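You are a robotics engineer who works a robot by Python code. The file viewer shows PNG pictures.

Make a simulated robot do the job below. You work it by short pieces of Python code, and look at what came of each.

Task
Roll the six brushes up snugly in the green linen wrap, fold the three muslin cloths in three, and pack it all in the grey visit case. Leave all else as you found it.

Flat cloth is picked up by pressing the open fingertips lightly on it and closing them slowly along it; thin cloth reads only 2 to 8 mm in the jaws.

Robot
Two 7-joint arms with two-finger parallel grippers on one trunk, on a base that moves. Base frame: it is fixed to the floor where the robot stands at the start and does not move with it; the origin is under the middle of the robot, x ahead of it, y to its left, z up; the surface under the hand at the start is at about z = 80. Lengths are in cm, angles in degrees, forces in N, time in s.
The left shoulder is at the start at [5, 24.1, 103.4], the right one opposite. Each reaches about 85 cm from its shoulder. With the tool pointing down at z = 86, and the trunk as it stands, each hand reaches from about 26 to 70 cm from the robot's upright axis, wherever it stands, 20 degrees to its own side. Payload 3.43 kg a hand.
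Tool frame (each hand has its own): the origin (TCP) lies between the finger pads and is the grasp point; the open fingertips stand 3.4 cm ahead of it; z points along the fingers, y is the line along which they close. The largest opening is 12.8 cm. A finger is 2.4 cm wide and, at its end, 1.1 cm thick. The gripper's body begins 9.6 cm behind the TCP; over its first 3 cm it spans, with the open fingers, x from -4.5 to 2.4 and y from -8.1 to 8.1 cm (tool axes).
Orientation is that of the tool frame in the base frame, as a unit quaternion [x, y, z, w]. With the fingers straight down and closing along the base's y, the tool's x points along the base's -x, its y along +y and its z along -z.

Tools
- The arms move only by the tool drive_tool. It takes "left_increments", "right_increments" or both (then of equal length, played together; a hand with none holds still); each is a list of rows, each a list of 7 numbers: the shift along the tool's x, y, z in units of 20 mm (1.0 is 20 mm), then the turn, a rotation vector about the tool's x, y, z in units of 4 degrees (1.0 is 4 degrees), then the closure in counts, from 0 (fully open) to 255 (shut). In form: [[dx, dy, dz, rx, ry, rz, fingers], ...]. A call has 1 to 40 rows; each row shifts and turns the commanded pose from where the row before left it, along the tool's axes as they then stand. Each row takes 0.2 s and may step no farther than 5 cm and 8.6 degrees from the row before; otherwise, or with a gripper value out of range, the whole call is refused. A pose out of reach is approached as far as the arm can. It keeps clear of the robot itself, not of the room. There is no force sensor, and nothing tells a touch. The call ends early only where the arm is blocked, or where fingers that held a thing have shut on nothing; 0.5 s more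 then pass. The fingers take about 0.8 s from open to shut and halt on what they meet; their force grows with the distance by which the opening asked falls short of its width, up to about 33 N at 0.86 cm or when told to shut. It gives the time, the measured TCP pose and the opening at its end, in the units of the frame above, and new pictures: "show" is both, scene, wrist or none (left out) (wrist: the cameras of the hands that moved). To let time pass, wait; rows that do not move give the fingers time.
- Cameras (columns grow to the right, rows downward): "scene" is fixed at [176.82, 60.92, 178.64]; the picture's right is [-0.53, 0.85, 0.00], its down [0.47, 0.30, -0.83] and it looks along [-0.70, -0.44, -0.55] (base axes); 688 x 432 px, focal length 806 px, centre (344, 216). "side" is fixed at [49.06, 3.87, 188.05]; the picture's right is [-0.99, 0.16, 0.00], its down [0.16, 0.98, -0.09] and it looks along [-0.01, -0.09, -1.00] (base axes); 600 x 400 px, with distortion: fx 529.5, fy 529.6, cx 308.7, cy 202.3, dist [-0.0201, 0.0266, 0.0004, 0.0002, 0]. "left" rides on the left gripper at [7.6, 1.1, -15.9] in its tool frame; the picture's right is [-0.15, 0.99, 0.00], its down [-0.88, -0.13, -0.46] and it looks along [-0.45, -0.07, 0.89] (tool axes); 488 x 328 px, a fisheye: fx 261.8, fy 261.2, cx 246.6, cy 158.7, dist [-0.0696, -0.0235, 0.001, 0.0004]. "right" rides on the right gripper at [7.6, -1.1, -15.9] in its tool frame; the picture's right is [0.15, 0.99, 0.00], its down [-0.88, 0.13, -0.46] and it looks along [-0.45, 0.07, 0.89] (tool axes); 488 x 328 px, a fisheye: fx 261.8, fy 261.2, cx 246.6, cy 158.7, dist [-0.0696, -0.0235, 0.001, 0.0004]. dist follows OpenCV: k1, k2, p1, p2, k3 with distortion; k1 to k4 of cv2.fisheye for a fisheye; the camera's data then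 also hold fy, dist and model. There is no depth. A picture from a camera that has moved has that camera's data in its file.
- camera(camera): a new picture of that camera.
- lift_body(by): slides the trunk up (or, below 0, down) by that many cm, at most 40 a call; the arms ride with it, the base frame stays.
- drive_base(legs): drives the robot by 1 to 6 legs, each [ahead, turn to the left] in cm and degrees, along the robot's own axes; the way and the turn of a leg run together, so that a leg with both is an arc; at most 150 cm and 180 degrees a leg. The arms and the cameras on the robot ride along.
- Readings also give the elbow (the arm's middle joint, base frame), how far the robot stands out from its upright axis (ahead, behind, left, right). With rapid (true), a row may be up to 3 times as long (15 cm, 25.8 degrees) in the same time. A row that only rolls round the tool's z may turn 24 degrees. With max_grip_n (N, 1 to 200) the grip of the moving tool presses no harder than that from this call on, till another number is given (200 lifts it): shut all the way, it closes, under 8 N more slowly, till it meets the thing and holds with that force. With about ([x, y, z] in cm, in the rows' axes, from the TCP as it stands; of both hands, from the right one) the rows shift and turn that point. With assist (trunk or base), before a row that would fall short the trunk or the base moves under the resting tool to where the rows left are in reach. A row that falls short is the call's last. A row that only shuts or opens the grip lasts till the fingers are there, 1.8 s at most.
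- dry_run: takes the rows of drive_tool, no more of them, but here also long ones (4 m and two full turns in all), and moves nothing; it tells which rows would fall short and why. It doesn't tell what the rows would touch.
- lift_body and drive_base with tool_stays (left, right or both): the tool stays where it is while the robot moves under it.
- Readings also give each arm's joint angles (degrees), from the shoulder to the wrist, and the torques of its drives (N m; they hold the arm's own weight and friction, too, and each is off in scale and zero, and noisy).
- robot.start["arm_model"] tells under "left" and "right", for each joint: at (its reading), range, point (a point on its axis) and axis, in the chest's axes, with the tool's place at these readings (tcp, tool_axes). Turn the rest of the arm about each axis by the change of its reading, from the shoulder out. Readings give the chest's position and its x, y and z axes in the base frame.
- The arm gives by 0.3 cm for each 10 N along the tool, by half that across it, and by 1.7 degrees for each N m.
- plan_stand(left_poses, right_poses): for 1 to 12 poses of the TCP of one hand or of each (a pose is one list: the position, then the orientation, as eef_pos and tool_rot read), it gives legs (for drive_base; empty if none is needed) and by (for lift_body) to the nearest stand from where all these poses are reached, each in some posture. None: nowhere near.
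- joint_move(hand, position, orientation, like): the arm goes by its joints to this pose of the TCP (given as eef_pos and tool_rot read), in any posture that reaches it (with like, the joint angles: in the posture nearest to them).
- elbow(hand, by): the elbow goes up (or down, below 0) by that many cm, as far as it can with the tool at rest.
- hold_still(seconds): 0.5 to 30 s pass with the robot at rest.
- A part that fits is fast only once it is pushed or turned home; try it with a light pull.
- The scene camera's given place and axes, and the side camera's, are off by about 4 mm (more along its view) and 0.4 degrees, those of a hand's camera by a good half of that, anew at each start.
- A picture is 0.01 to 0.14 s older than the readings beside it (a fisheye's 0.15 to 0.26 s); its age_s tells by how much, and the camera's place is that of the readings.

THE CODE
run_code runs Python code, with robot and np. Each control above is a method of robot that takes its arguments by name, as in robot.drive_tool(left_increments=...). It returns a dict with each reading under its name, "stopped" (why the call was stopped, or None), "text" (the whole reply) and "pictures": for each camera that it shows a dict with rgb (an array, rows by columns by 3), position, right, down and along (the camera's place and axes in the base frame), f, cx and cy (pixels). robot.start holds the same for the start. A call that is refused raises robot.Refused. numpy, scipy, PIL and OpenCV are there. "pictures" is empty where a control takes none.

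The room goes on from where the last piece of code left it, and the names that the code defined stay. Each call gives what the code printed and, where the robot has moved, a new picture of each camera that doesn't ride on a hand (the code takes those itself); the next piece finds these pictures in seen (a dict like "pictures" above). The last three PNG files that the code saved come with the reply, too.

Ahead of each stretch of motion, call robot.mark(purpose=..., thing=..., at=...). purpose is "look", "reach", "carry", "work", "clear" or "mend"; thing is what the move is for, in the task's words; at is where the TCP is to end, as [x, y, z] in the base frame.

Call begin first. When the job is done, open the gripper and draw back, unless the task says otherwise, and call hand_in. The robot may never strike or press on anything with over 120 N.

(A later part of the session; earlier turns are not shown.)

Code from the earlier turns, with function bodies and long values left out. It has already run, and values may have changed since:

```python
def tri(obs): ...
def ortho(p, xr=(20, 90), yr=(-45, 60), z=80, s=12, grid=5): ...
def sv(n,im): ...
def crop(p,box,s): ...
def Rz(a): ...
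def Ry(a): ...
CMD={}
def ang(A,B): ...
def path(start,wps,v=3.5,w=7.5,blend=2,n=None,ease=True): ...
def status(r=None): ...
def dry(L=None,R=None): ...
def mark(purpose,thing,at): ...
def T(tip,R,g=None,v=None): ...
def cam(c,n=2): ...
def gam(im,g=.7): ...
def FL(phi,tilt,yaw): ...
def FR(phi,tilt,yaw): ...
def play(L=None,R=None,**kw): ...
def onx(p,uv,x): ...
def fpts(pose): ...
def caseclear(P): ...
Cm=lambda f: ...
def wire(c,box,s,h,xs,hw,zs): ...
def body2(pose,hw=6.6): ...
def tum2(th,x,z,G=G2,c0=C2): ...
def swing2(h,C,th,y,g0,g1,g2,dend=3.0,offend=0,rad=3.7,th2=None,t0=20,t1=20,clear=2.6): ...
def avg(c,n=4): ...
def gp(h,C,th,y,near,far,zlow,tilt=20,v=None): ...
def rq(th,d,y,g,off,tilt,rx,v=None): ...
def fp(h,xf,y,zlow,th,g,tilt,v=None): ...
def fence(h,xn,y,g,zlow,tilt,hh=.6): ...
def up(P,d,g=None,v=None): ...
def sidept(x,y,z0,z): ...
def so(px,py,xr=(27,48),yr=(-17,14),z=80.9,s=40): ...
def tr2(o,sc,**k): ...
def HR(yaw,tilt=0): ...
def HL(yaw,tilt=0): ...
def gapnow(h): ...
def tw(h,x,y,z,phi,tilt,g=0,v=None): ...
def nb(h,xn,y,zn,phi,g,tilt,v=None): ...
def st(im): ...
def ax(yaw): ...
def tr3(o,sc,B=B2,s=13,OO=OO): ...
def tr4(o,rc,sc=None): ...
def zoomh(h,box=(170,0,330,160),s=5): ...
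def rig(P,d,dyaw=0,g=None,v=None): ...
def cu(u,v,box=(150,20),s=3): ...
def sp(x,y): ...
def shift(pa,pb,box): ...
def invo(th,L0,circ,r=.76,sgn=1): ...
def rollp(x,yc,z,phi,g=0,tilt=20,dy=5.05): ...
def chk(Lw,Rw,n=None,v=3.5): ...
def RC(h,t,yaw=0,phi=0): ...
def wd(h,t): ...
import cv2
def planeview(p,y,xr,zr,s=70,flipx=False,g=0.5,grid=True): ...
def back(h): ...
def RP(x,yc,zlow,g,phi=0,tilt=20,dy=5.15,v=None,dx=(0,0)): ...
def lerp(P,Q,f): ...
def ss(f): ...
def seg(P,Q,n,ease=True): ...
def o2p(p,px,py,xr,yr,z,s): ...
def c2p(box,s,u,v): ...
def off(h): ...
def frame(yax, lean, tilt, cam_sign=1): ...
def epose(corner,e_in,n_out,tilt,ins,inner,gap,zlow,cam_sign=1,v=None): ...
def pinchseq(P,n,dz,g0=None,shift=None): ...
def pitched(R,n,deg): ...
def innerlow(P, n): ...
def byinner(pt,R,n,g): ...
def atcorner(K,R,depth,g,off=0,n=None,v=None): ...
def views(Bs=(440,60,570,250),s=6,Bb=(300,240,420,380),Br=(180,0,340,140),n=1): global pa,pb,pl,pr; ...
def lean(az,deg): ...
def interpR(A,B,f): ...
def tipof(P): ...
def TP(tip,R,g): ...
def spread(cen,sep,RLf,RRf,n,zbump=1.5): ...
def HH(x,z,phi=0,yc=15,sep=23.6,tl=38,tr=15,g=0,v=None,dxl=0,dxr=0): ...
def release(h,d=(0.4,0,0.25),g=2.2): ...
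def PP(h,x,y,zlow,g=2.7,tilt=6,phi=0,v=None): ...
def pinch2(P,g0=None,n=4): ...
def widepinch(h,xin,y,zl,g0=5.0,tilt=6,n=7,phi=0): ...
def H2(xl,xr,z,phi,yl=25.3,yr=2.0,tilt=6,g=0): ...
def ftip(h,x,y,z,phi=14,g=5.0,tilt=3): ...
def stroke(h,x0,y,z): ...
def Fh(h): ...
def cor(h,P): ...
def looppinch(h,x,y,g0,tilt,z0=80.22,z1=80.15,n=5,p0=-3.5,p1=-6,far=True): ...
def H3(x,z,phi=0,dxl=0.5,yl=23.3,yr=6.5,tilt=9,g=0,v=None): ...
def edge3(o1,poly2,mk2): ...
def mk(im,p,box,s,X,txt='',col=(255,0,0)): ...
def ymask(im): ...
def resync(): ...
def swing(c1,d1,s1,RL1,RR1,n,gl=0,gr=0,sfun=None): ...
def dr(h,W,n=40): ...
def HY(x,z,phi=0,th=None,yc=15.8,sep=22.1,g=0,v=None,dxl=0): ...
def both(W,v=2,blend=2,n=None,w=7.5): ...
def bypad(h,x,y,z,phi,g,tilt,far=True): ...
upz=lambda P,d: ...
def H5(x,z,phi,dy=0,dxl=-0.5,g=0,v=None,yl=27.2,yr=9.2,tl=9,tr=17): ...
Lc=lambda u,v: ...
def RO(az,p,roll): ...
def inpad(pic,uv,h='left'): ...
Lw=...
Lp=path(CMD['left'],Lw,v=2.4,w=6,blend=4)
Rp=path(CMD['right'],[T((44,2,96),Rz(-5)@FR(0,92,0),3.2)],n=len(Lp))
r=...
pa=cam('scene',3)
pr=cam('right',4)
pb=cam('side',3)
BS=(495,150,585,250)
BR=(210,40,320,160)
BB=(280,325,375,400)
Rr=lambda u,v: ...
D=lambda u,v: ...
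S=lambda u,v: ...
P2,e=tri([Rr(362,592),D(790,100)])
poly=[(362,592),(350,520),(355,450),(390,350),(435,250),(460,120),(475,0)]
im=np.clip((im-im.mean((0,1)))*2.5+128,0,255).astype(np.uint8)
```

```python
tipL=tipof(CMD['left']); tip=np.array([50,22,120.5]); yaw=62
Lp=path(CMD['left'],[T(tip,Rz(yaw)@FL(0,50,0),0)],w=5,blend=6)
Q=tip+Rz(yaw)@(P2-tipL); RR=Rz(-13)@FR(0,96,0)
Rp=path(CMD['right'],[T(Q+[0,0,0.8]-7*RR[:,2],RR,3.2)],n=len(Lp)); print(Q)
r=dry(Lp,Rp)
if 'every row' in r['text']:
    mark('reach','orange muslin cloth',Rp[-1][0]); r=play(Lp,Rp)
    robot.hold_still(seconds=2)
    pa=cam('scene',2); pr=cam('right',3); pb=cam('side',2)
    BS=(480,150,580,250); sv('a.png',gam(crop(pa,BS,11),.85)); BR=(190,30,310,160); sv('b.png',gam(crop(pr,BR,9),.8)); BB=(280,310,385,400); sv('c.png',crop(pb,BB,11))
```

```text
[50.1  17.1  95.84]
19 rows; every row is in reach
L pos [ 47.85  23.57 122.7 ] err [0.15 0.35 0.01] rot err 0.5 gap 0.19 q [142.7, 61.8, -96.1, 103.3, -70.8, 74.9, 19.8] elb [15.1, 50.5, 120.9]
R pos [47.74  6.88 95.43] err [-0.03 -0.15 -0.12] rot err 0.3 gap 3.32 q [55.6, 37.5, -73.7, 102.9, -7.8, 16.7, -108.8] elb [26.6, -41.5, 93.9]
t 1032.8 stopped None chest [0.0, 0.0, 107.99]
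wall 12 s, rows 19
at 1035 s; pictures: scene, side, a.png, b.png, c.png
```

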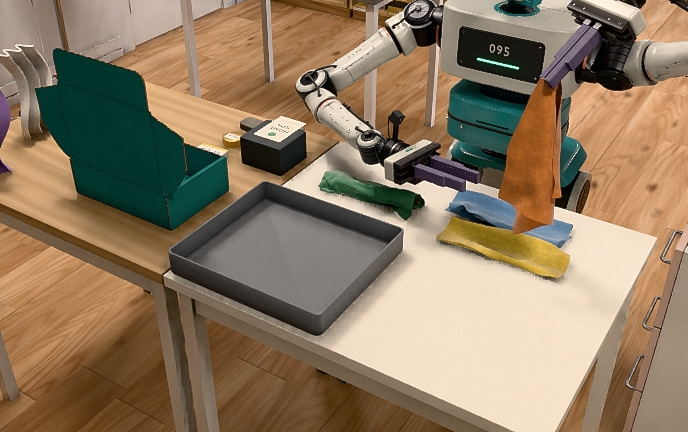

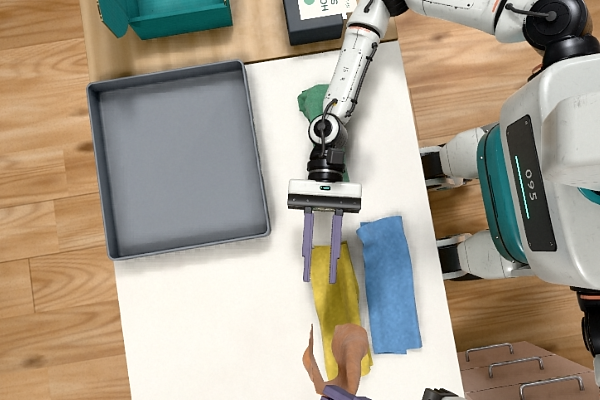

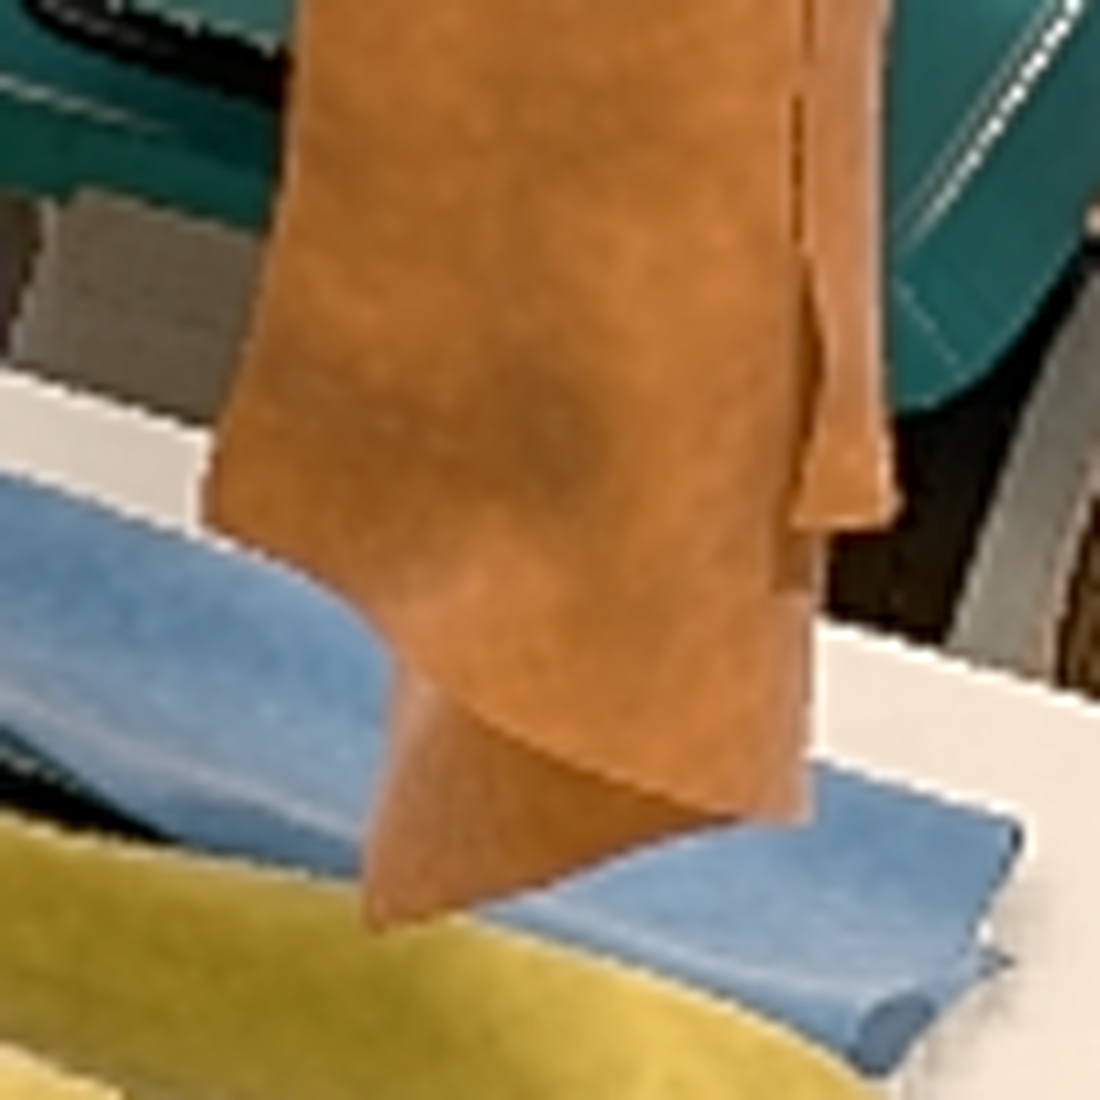

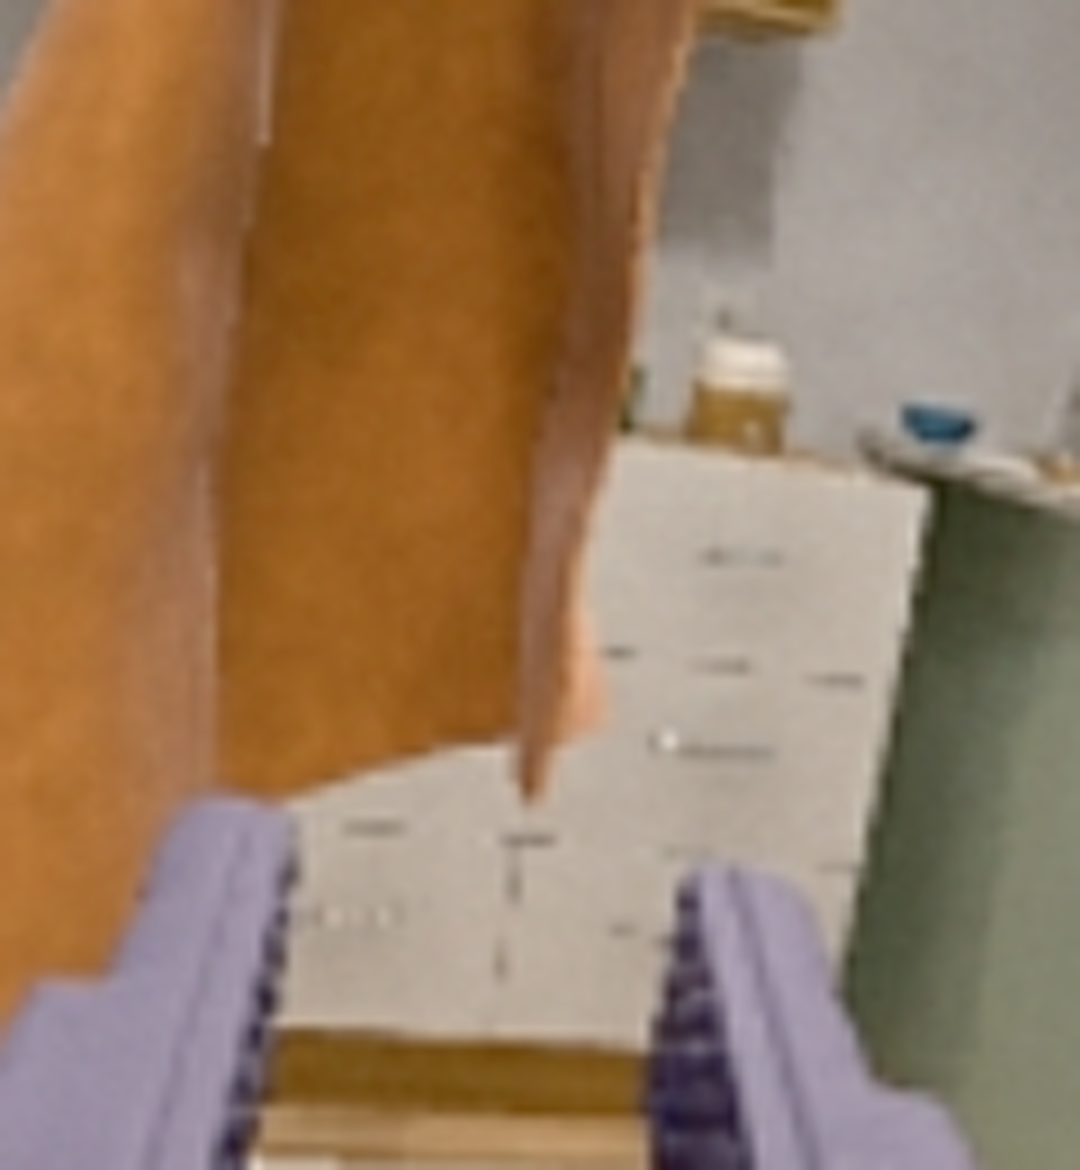

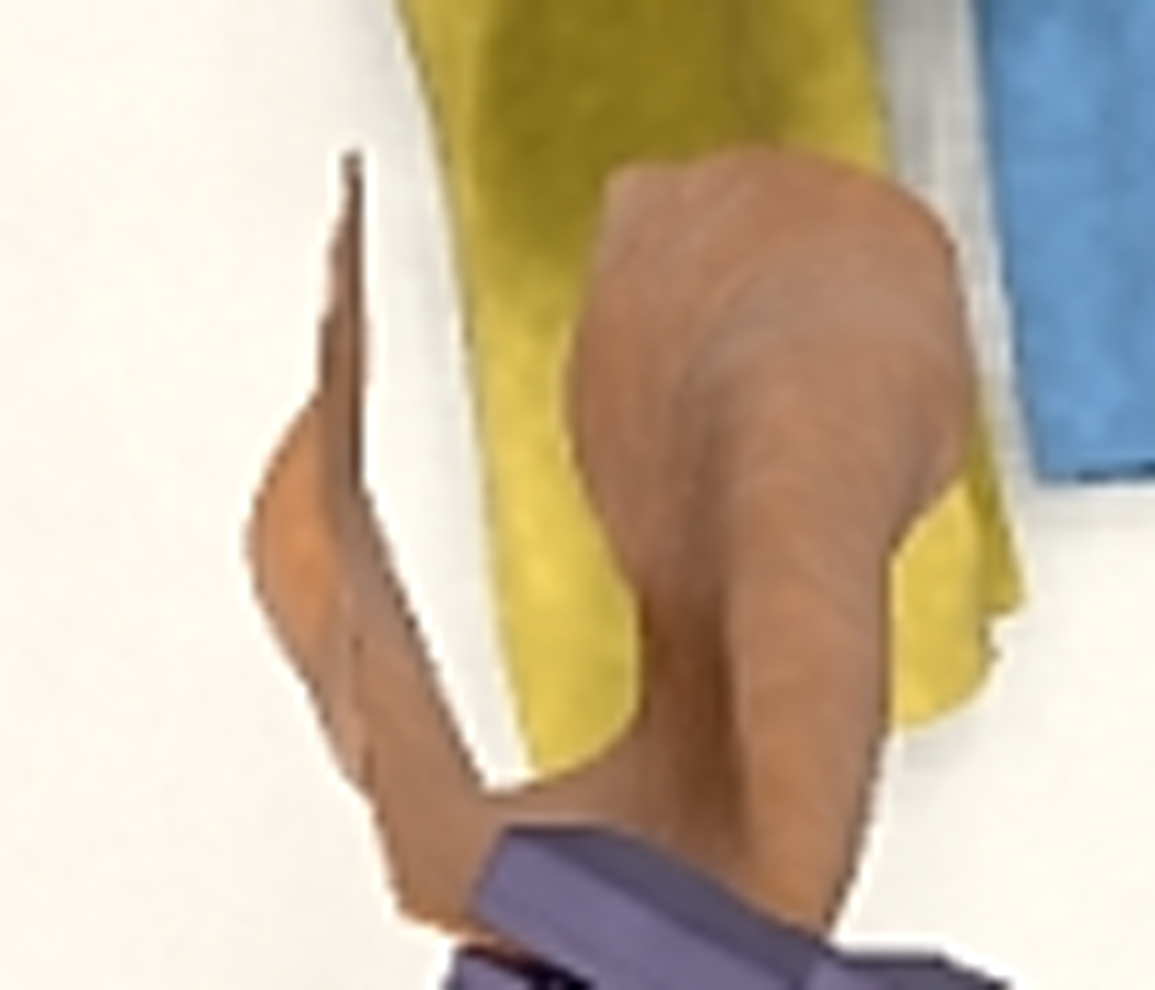

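```python
Rr=lambda u,v:(pr,c2p(BR,9,u,v)); D=lambda u,v:(pb,c2p(BB,11,u,v)); S=lambda u,v:(pa,c2p(BS,11,u,v))
P2,e=tri([S(202,522),Rr(528,803),D(353,150)]); print('P2',P2,e)
poly=[(202,522),(215,440),(245,350),(275,230),(290,100)]
for uv in [(548,740),(565,680),(580,560),(612,450)]: print('up',edge3(Rr(*uv),poly,S)[:2])
poly=[(202,522),(260,555),(320,585),(385,640),(440,690)]
for uv in [(340,230),(328,310),(315,395),(270,460)]: print('low',edge3(D(*uv),poly,S)[:2])
```

```text
P2 [50.85 16.94 95.75] [0.08, 0.12, 0.11]
up (0.0, array([50.84, 16.88, 96.53]))
up (0.01, array([50.94, 16.92, 97.29]))
up (0.01, array([50.96, 17.14, 98.73]))
up (0.01, array([ 51.25,  17.42, 100.07]))
low (0.01, array([51.36, 18.16, 95.79]))
low (0.01, array([51.76, 19.34, 95.85]))
low (0.0, array([52.18, 20.68, 95.5 ]))
low (0.0, array([53.04, 21.51, 95.74]))
at 1035 s; pictures: none, as the robot has not moved
```

```python
RR=Rz(-16)@FR(0,98,0); Gt=P2+2.2*RR[:,2]+0.75*RR[:,0]+[0.05,0,0]
Pg=cor('right',T(Gt,RR,3.2)); Pm=cor('right',T(Gt-4.5*RR[:,2],RR,3.2))
Rp=path(CMD['right'],[Pm+(2.4,),Pg+(1.5,)]); Rp+=pinch2(Pg,n=3)
r=dry(None,Rp)
if 'every row' in r['text']:
    mark('reach','orange muslin cloth',Pg[0]); r=play(None,Rp)
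    pa=cam('scene',1); pr=cam('right',1)
    sv('a.png',gam(crop(pa,(460,60,600,250),6),.8)); sv('b.png',gam(crop(pr,(170,20,320,170),7),.8))
    print(np.linalg.norm(tipof(CMD['left'])-tipof(CMD['right'])))
```

```text
13 rows; every row is in reach
L pos [ 47.85  23.55 122.68] err [ 0.15  0.33 -0.01] rot err 0.1 gap 0.19 q [142.8, 61.7, -96.1, 103.4, -71.0, 75.0, 20.3] elb [15.1, 50.5, 121.0]
R pos [50.49 15.61 96.31] err [-0.   -0.11 -0.11] rot err 0.1 gap 0.19 q [55.8, 20.8, -72.5, 92.1, -10.5, 9.5, -110.2] elb [29.9, -33.3, 91.8]
t 1038.2 stopped None chest [0.0, 0.0, 107.99]
wall 7 s, rows 13
23.844016898095997
at 1038 s; pictures: scene, side, a.png, b.png
```

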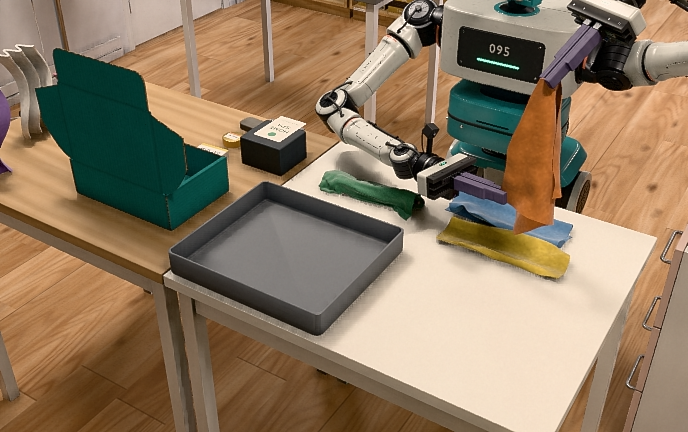

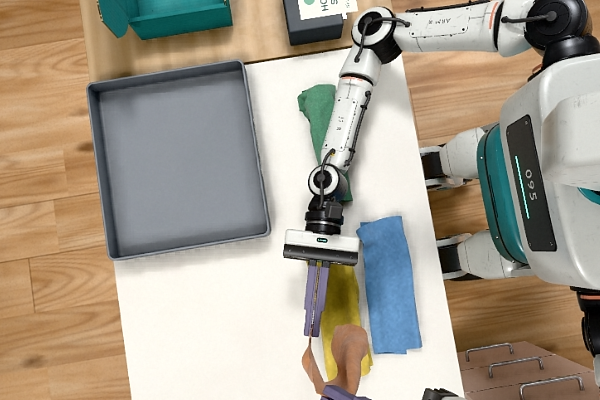

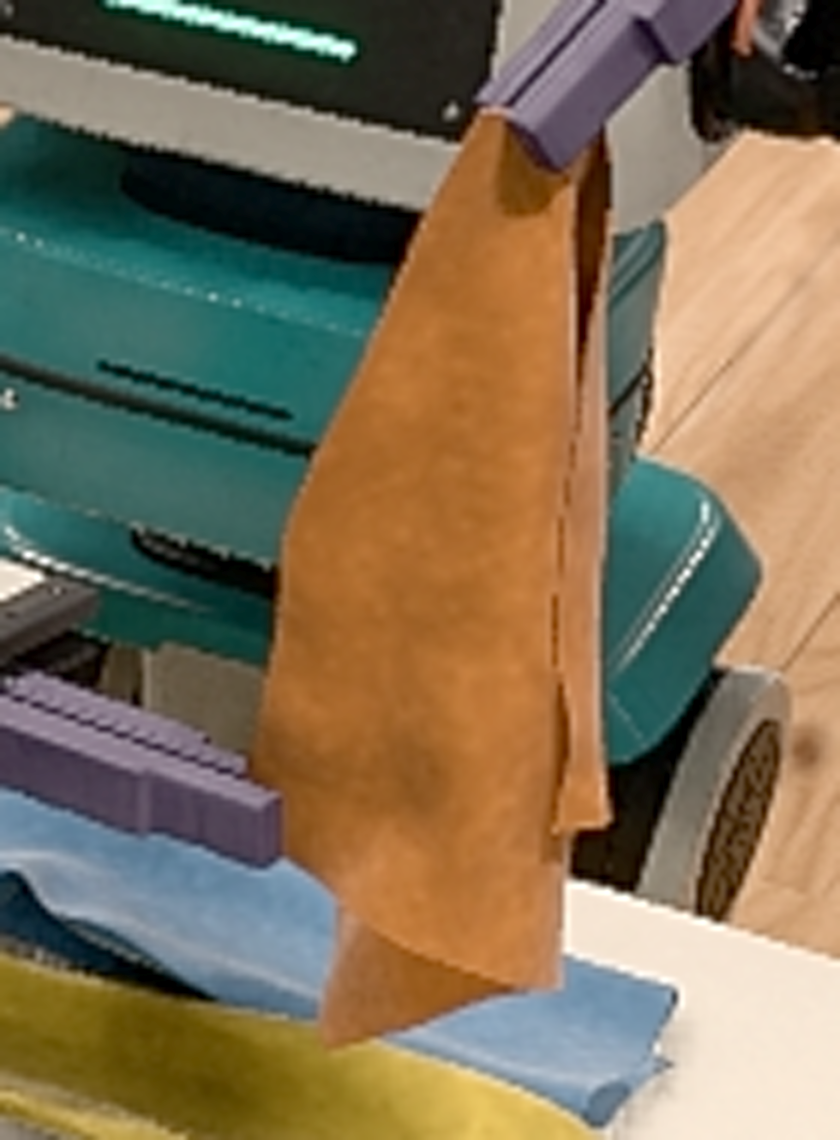

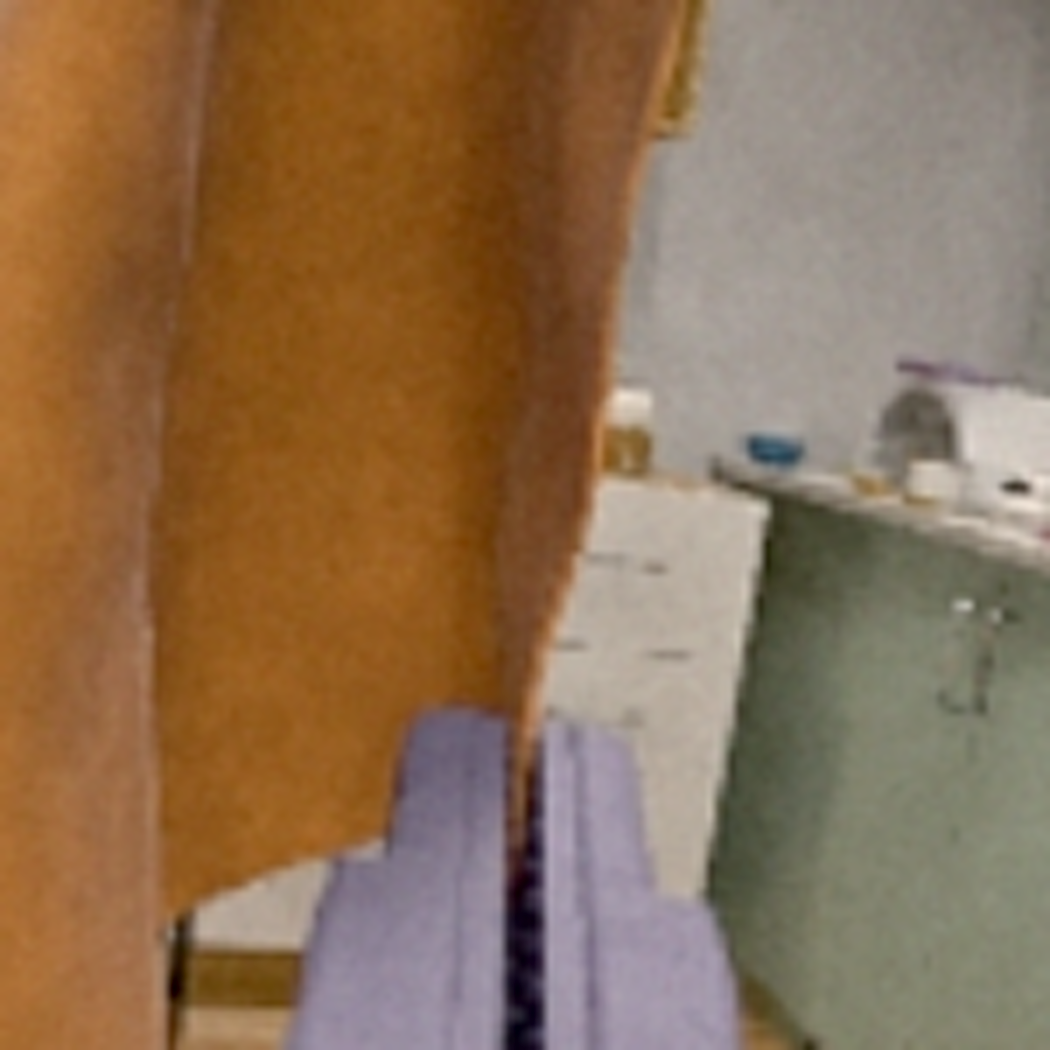

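```python
mark('work','orange muslin cloth',CMD['right'][0])
r=robot.elbow(hand='right',by=16); ST=r; resync(); status()
def swing2(a1,b1,RL1,RR1,n,sag=1.2):
    a1=np.array(a1,float); b1=np.array(b1,float); s1=np.linalg.norm(a1-b1)
    s0=np.linalg.norm(tipof(CMD['left'])-tipof(CMD['right'])); ds=s1-s0
    return swing((a1+b1)/2,a1-b1,s1,RL1,RR1,n,sfun=lambda f:f-sag*np.sin(np.pi*f)**0.7/ds)
RLs=Rz(15)@FL(0,80,0)
Lp,Rp=swing2((50,29.8,111.8),(50,6.5,110.8),RLs,FR(-8,15,0),20,sag=1.0)
print([round(float(np.linalg.norm(tipof(a)-tipof(b))),1) for a,b in zip(Lp,Rp)])
r=dry(Lp,Rp)
```

```text
L pos [ 47.86  23.56 122.66] err [0.16 0.27 0.03] rot err 0.0 gap 0.19 q [142.8, 61.7, -96.1, 103.5, -71.0, 75.0, 20.3] elb [15.1, 50.5, 121.0]
R pos [50.49 15.6  96.29] err [ 0.05 -0.02 -0.1 ] rot err 0.0 gap 0.19 q [71.1, 22.7, -92.6, 92.2, 63.0, 17.0, -171.0] elb [32.8, -34.2, 98.4]
t 1040.0 stopped None chest [0.01, 0.0, 107.98]
[23.7, 23.5, 23.4, 23.2, 23.1, 22.9, 22.8, 22.7, 22.6, 22.6, 22.6, 22.6, 22.6, 22.7, 22.7, 22.8, 22.9, 23.1, 23.2, 23.3]
20 rows; every row is in reach
at 1040 s; pictures: scene, side
```

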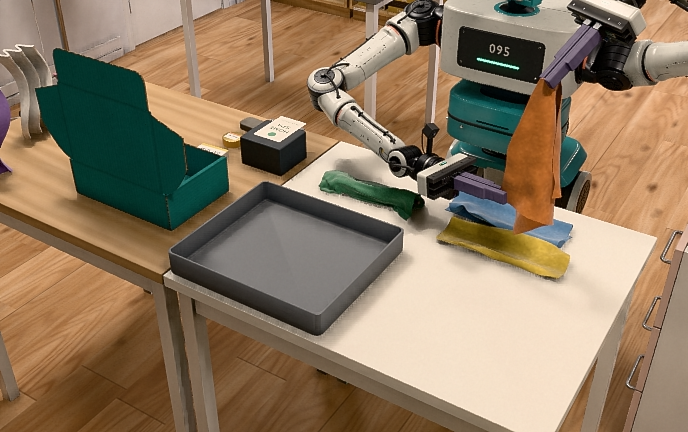

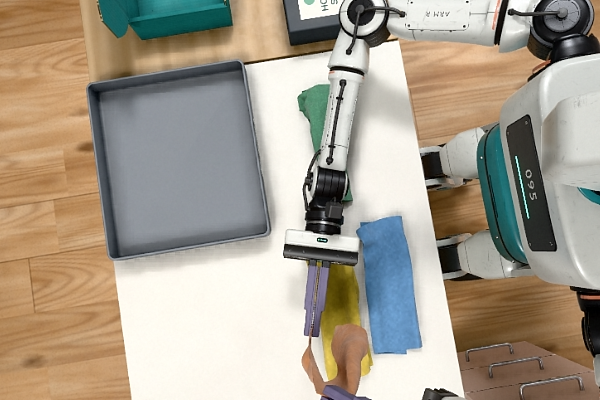

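```python
Lp,Rp=swing2((49,29.8,113.0),(49,6.5,112.0),RLs,FR(-8,15,0),20,sag=1.0)
r=dry(Lp,Rp)
if 'every row' in r['text']:
    mark('work','orange muslin cloth',Lp[-1][0]); r=play(Lp,Rp)
    robot.hold_still(seconds=1)
    pa=cam('scene',2); pl=cam('left',1); pr=cam('right',1)
    BS=(430,70,630,270); sv('a.png',gam(crop(pa,BS,5.5),.8)); sv('b.png',np.vstack([cv2.resize(p['rgb'][:200,100:400],None,fx=3,fy=3,interpolation=cv2.INTER_CUBIC) for p in (pl,pr)]))
```

```text
20 rows; every row is in reach
L pos [ 48.27  33.3  113.65] err [0.14 0.27 0.06] rot err 0.4 gap 0.19 q [109.7, 77.7, -96.4, 78.2, -11.9, 77.7, -73.5] elb [13.11, 54.0, 110.7]
R pos [ 48.52   5.64 115.18] err [-0.02  0.02 -0.07] rot err 0.4 gap 0.19 q [149.6, -7.7, -139.1, 57.4, -6.9, 78.8, -52.9] elb [21.8, -18.7, 133.6]
t 1044.5 stopped None chest [0.01, 0.01, 107.98]
wall 15 s, rows 20
at 1046 s; pictures: scene, side, a.png, b.png
```

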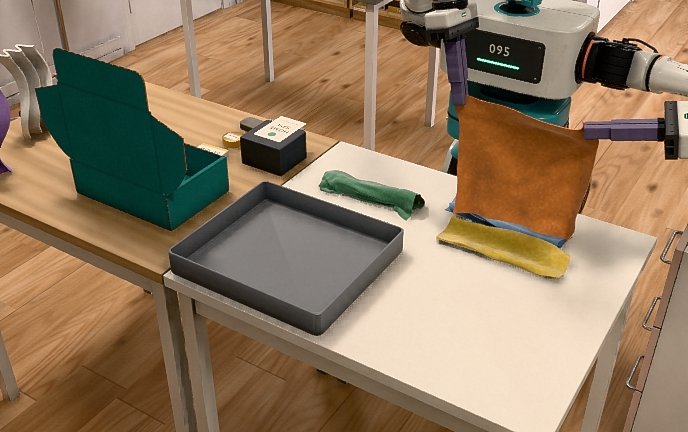

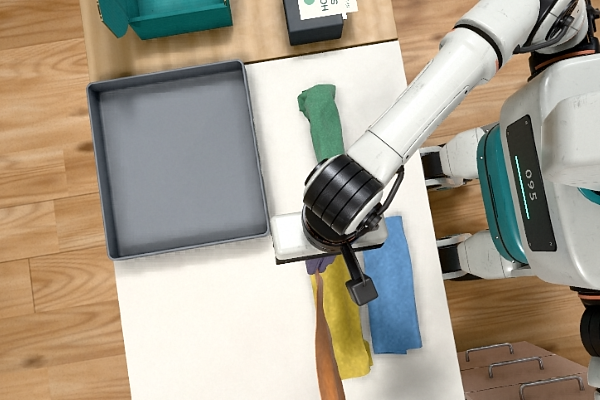

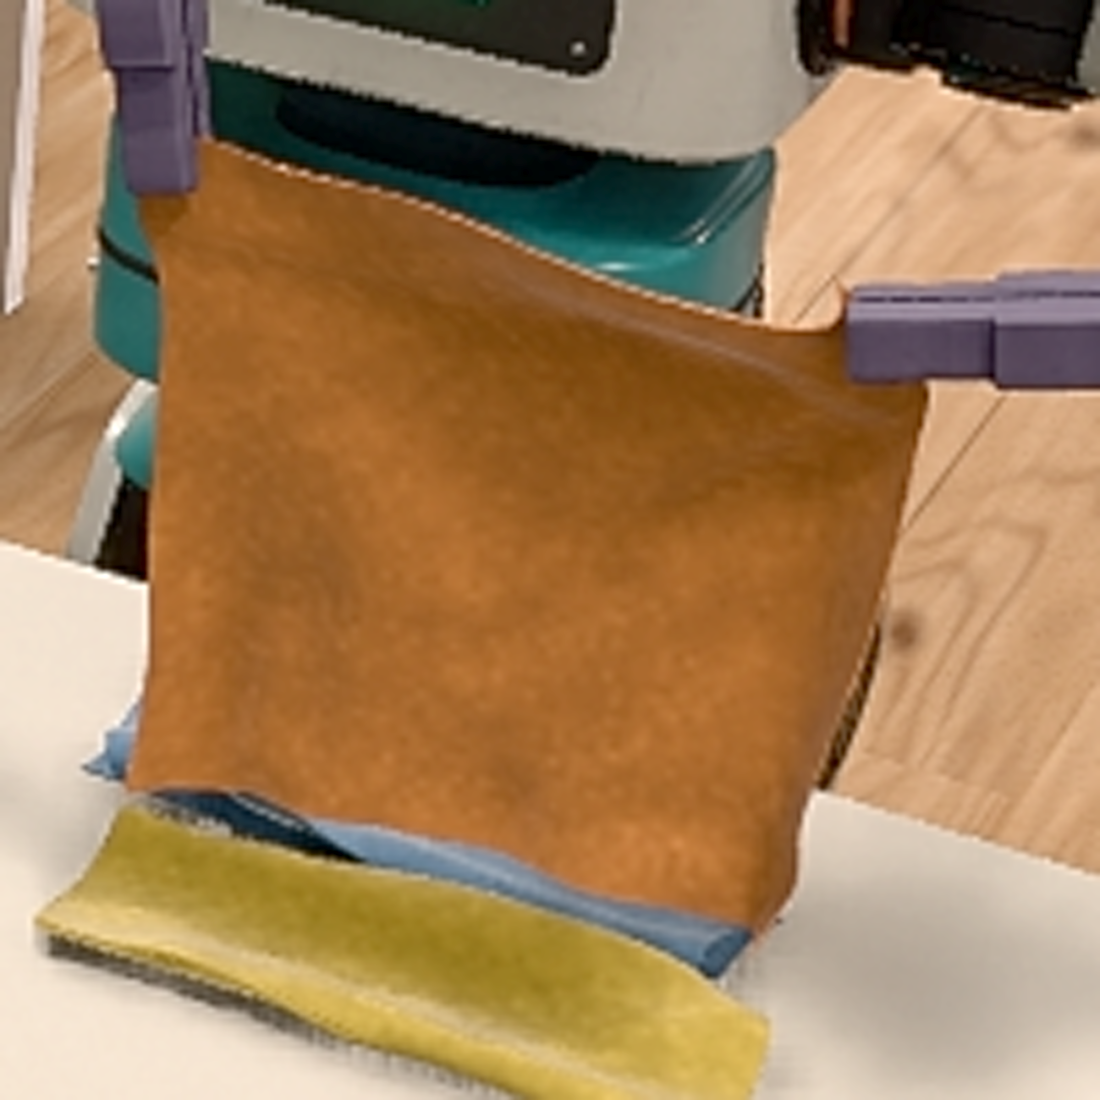

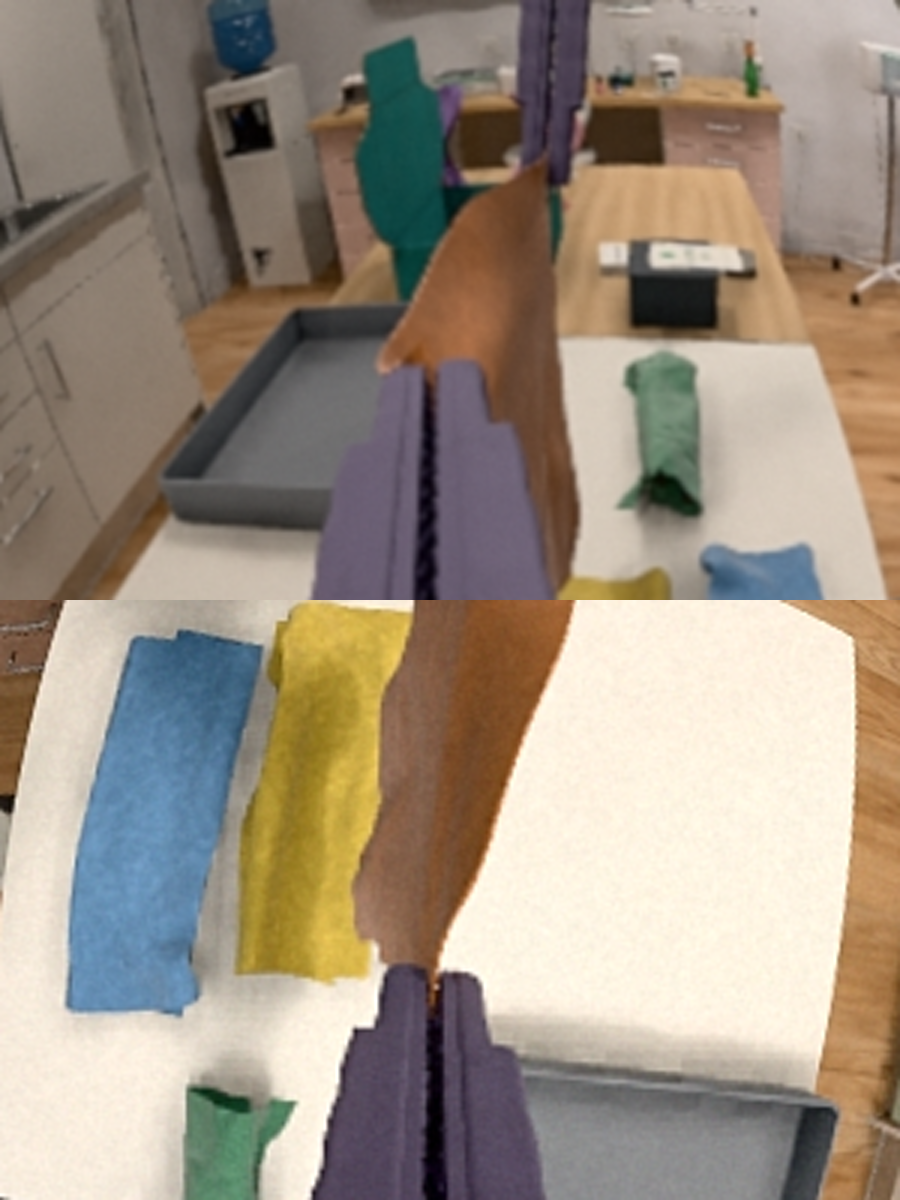

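```python
for uv in [(128,790),(270,790),(400,835),(600,895),(755,930),(800,880)]:
    print([onx(pa,c2p(BS,5.5,*uv),x) for x in (47,48,49)])
def HO(x,z,phi=0,th=None,yc=18.0,sep=23.3,g=0,v=None,dxl=0,yaw=15,tl=80,dzl=1.0,tr=15):
    th=phi*22/45 if th is None else th
    return (cor('left',T((x+dxl,yc+sep/2+0.2,z+dzl),Rz(yaw)@FL(0,tl,0)@Rz(th),g))+((v,) if v else ()), cor('right',T((x,yc-sep/2,z),FR(phi,tr,0),g))+((v,) if v else ()))
print((Rz(15)@FL(0,80,0)@Rz(-22))[:,0])
W1=[HO(46.5,108.5,-8,0,v=0.8),HO(47.6,105.8,-8,0,v=0.8),HO(50.6,103.4,-8,0,v=1.0),HO(56,96.6,-8,0,v=1.5,yaw=20)]
W2=[HO(61.8,90,-10,0,yaw=27,v=1.6),HO(62.1,87,-16,yaw=27,tl=78,dzl=0.9,v=1.3),HO(61.3,84.2,-32,yaw=24,tl=76,dzl=0.7,v=1),HO(59,82.6,-45,yaw=20,tl=74,dzl=0.5,dxl=-0.6,v=1)]
Lp,Rp=both(W1+W2,blend=3); r=dry(Lp,Rp)
print([round(body2(P,7.5)[:,2].min(),1) for P in Lp[-8:]], fpts(Lp[-1])[:,2].min(), caseclear(Rp))
```

```text
[array([47.  ,  6.3 , 86.12]), array([48.  ,  6.71, 86.83]), array([49.  ,  7.13, 87.54])]
[array([47.  , 11.92, 88.11]), array([48.  , 12.29, 88.8 ]), array([49.  , 12.67, 89.5 ])]
[array([47.  , 17.08, 87.97]), array([48.  , 17.42, 88.66]), array([49.  , 17.76, 89.35])]
[array([47.  , 24.71, 88.14]), array([48.  , 24.99, 88.83]), array([49.  , 25.27, 89.52])]
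[array([47.  , 30.33, 88.73]), array([48.  , 30.56, 89.42]), array([49.  , 30.8 , 90.11])]
[array([47.  , 31.52, 91.3 ]), array([48.  , 31.75, 91.97]), array([49.  , 31.97, 92.64])]
[ 0.4  -0.06  0.91]
37 rows; every row is in reach
[np.float64(85.0), np.float64(84.0), np.float64(83.3), np.float64(82.7), np.float64(82.2), np.float64(81.8), np.float64(81.6), np.float64(81.6)] 81.60437594438865 7.76
at 1046 s; pictures: scene, side
```

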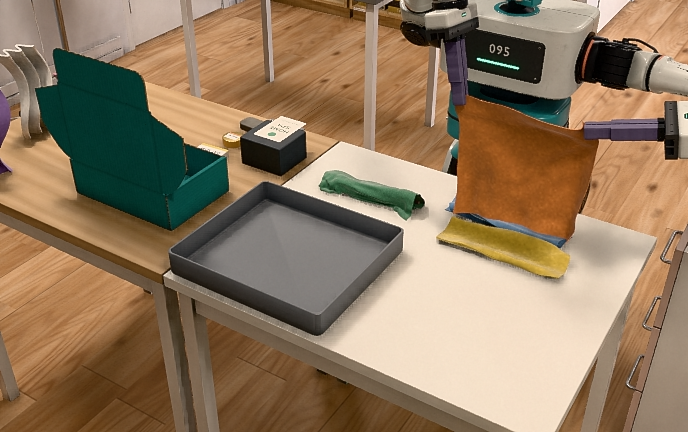

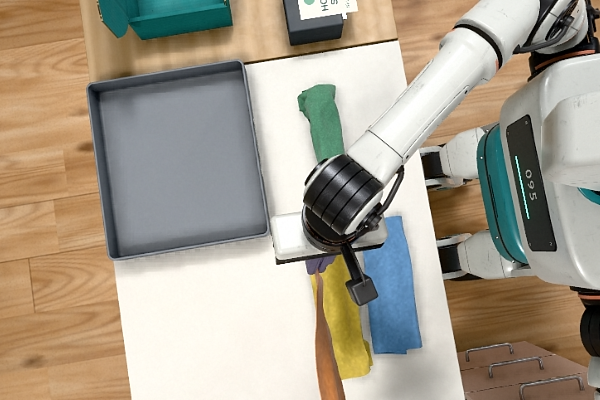

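```python
def HO(x,z,phi=0,th=None,yc=17.6,sep=23.3,g=0,v=None,dxl=0,yaw=15,tl=80,dzl=1.0,tr=15):
    th=-phi*22/45 if th is None else th
    return (cor('left',T((x+dxl,yc+sep/2+0.2,z+dzl),Rz(yaw)@FL(0,tl,0)@Rz(th),g))+((v,) if v else ()), cor('right',T((x,yc-sep/2,z),FR(phi,tr,0),g))+((v,) if v else ()))
W1=[HO(45.8,107.9,-6,0,v=0.8),HO(47.0,105.1,-6,0,v=0.8),HO(49.7,103.0,-6,0,v=1.0),HO(54.2,96.5,-6,0,v=1.5,yaw=18)]
W2=[HO(59.6,90,-8,0,yaw=22,v=1.6),HO(59.9,87,-16,yaw=22,tl=78,dzl=0.9,v=1.3),HO(59.1,84.2,-32,yaw=20,tl=76,dzl=0.7,v=1),HO(56.8,82.6,-45,yaw=17,tl=74,dzl=0.5,dxl=-0.6,v=1)]
Lp,Rp=both(W1+W2,blend=3); r=dry(Lp,Rp)
print([round(float(body2(P,7.5)[:,2].min()),1) for P in Lp[-8:]], fpts(Lp[-1])[:,2].min(), caseclear(Rp))
Lp,Rp=both(W1,blend=3)
if 'every row' in r['text']:
    mark('work','orange muslin cloth',Lp[-1][0]); r=play(Lp,Rp)
    OY=dict(xr=(38,68),yr=(-1,35),z=80.8,s=30,grid=1)
    pa=cam('scene',1); pb=cam('side',2); pl=cam('left',1); pr=cam('right',1)
    sv('a.png',gam(crop(pa,(410,140,620,310),5),.9)); sv('b.png',ortho(pb,**OY)); sv('c.png',np.vstack([cv2.resize(p['rgb'][:200,100:400],None,fx=3,fy=3,interpolation=cv2.INTER_CUBIC) for p in (pl,pr)]))
```

```text
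37 rows; every row is in reach
[85.0, 84.0, 83.3, 82.7, 82.2, 81.8, 81.6, 81.6] 81.60437594438865 9.33
L pos [53.2  32.63 98.13] err [0.19 0.27 0.07] rot err 0.2 gap 0.19 q [91.7, 71.7, -103.5, 72.6, -2.5, 70.3, -98.2] elb [16.6, 52.9, 107.9]
R pos [53.73  5.1  99.73] err [-0.08  0.01 -0.14] rot err 0.4 gap 0.19 q [127.4, -0.2, -126.1, 64.8, -34.3, 65.1, -44.4] elb [30.3, -22.4, 125.9]
t 1050.9 stopped None chest [0.0, 0.0, 107.98]
wall 26 s, rows 23
at 1051 s; pictures: scene, side, a.png, b.png, c.png
```

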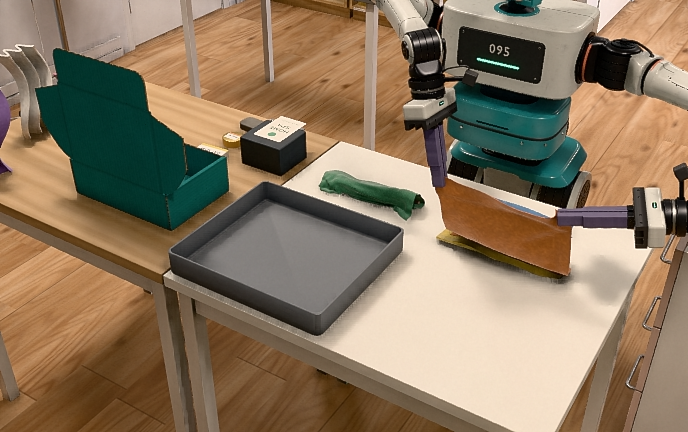

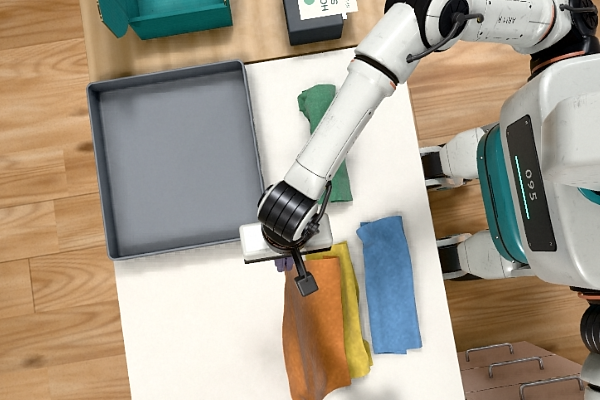

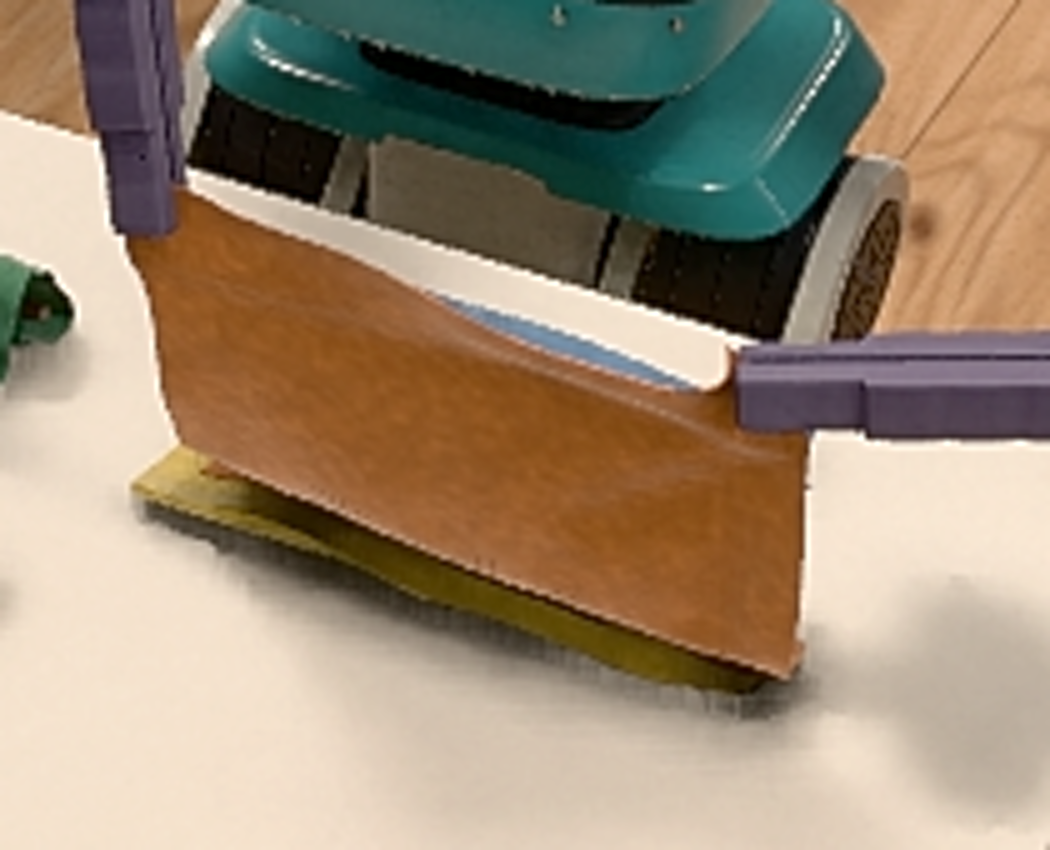

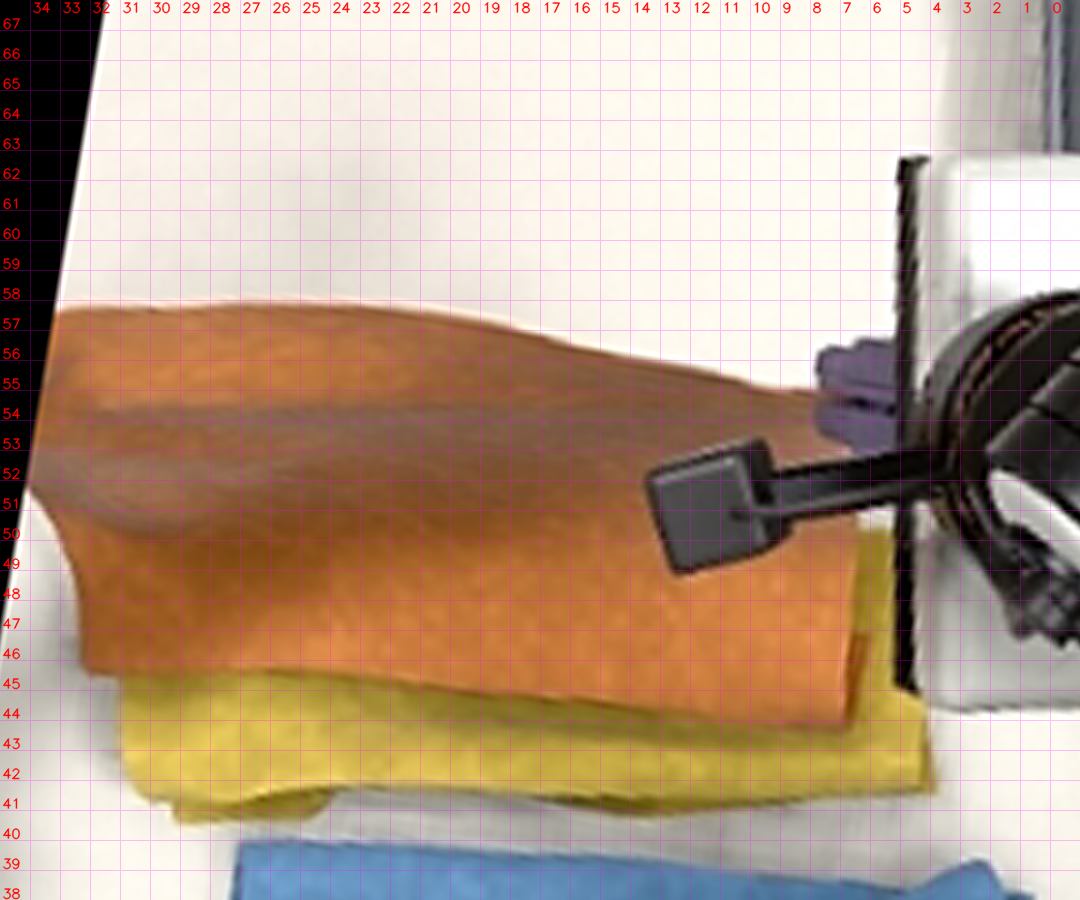

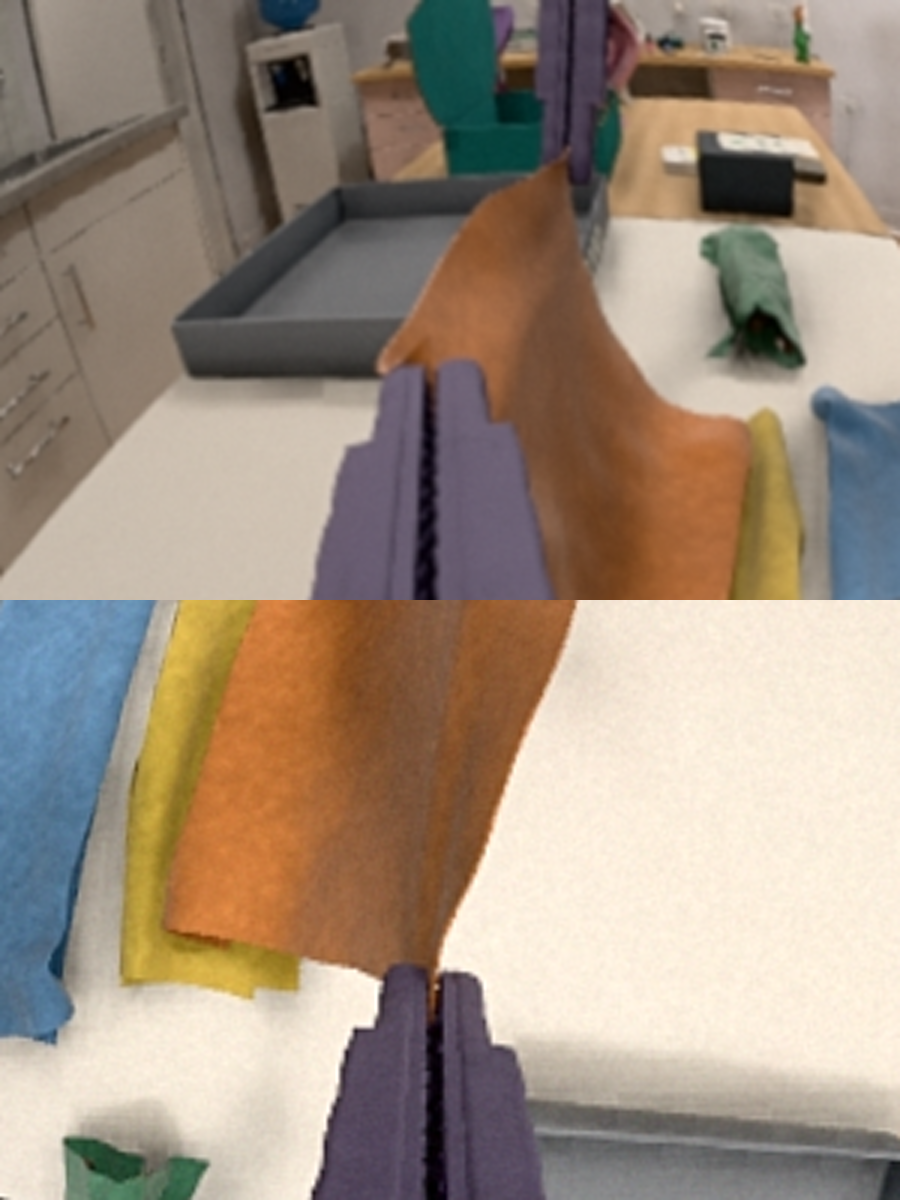

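```python
W=[HO(55.0,101.5,-6,0,v=1.6,yaw=18),HO(55.0,103.6,-6,0,v=0.9,yaw=18)]
Lp,Rp=both(W,blend=2); r=dry(Lp,Rp)
if 'every row' in r['text']:
    mark('mend','orange muslin cloth',Lp[-1][0]); r=play(Lp,Rp)
    pa=cam('scene',1); pb=cam('side',2); pl=cam('left',1); pr=cam('right',1)
    sv('a.png',gam(crop(pa,(410,130,620,300),5),.9)); sv('b.png',ortho(pb,**OY)); sv('c.png',np.vstack([cv2.resize(p['rgb'][:240,100:400],None,fx=3,fy=3,interpolation=cv2.INTER_CUBIC) for p in (pl,pr)]))
```

```text
8 rows; every row is in reach
L pos [ 53.94  32.58 105.22] err [0.13 0.22 0.06] rot err 0.3 gap 0.19 q [101.4, 71.0, -103.7, 71.6, -5.5, 72.0, -88.1] elb [16.8, 52.8, 109.9]
R pos [ 54.58   5.04 106.89] err [-0.03 -0.05 -0.08] rot err 0.4 gap 0.19 q [129.1, -2.8, -122.5, 51.6, -32.8, 77.6, -47.4] elb [29.6, -20.9, 126.7]
t 1053.0 stopped None chest [0.0, 0.0, 108.01]
wall 11 s, rows 8
at 1054 s; pictures: scene, side, a.png, b.png, c.png
```

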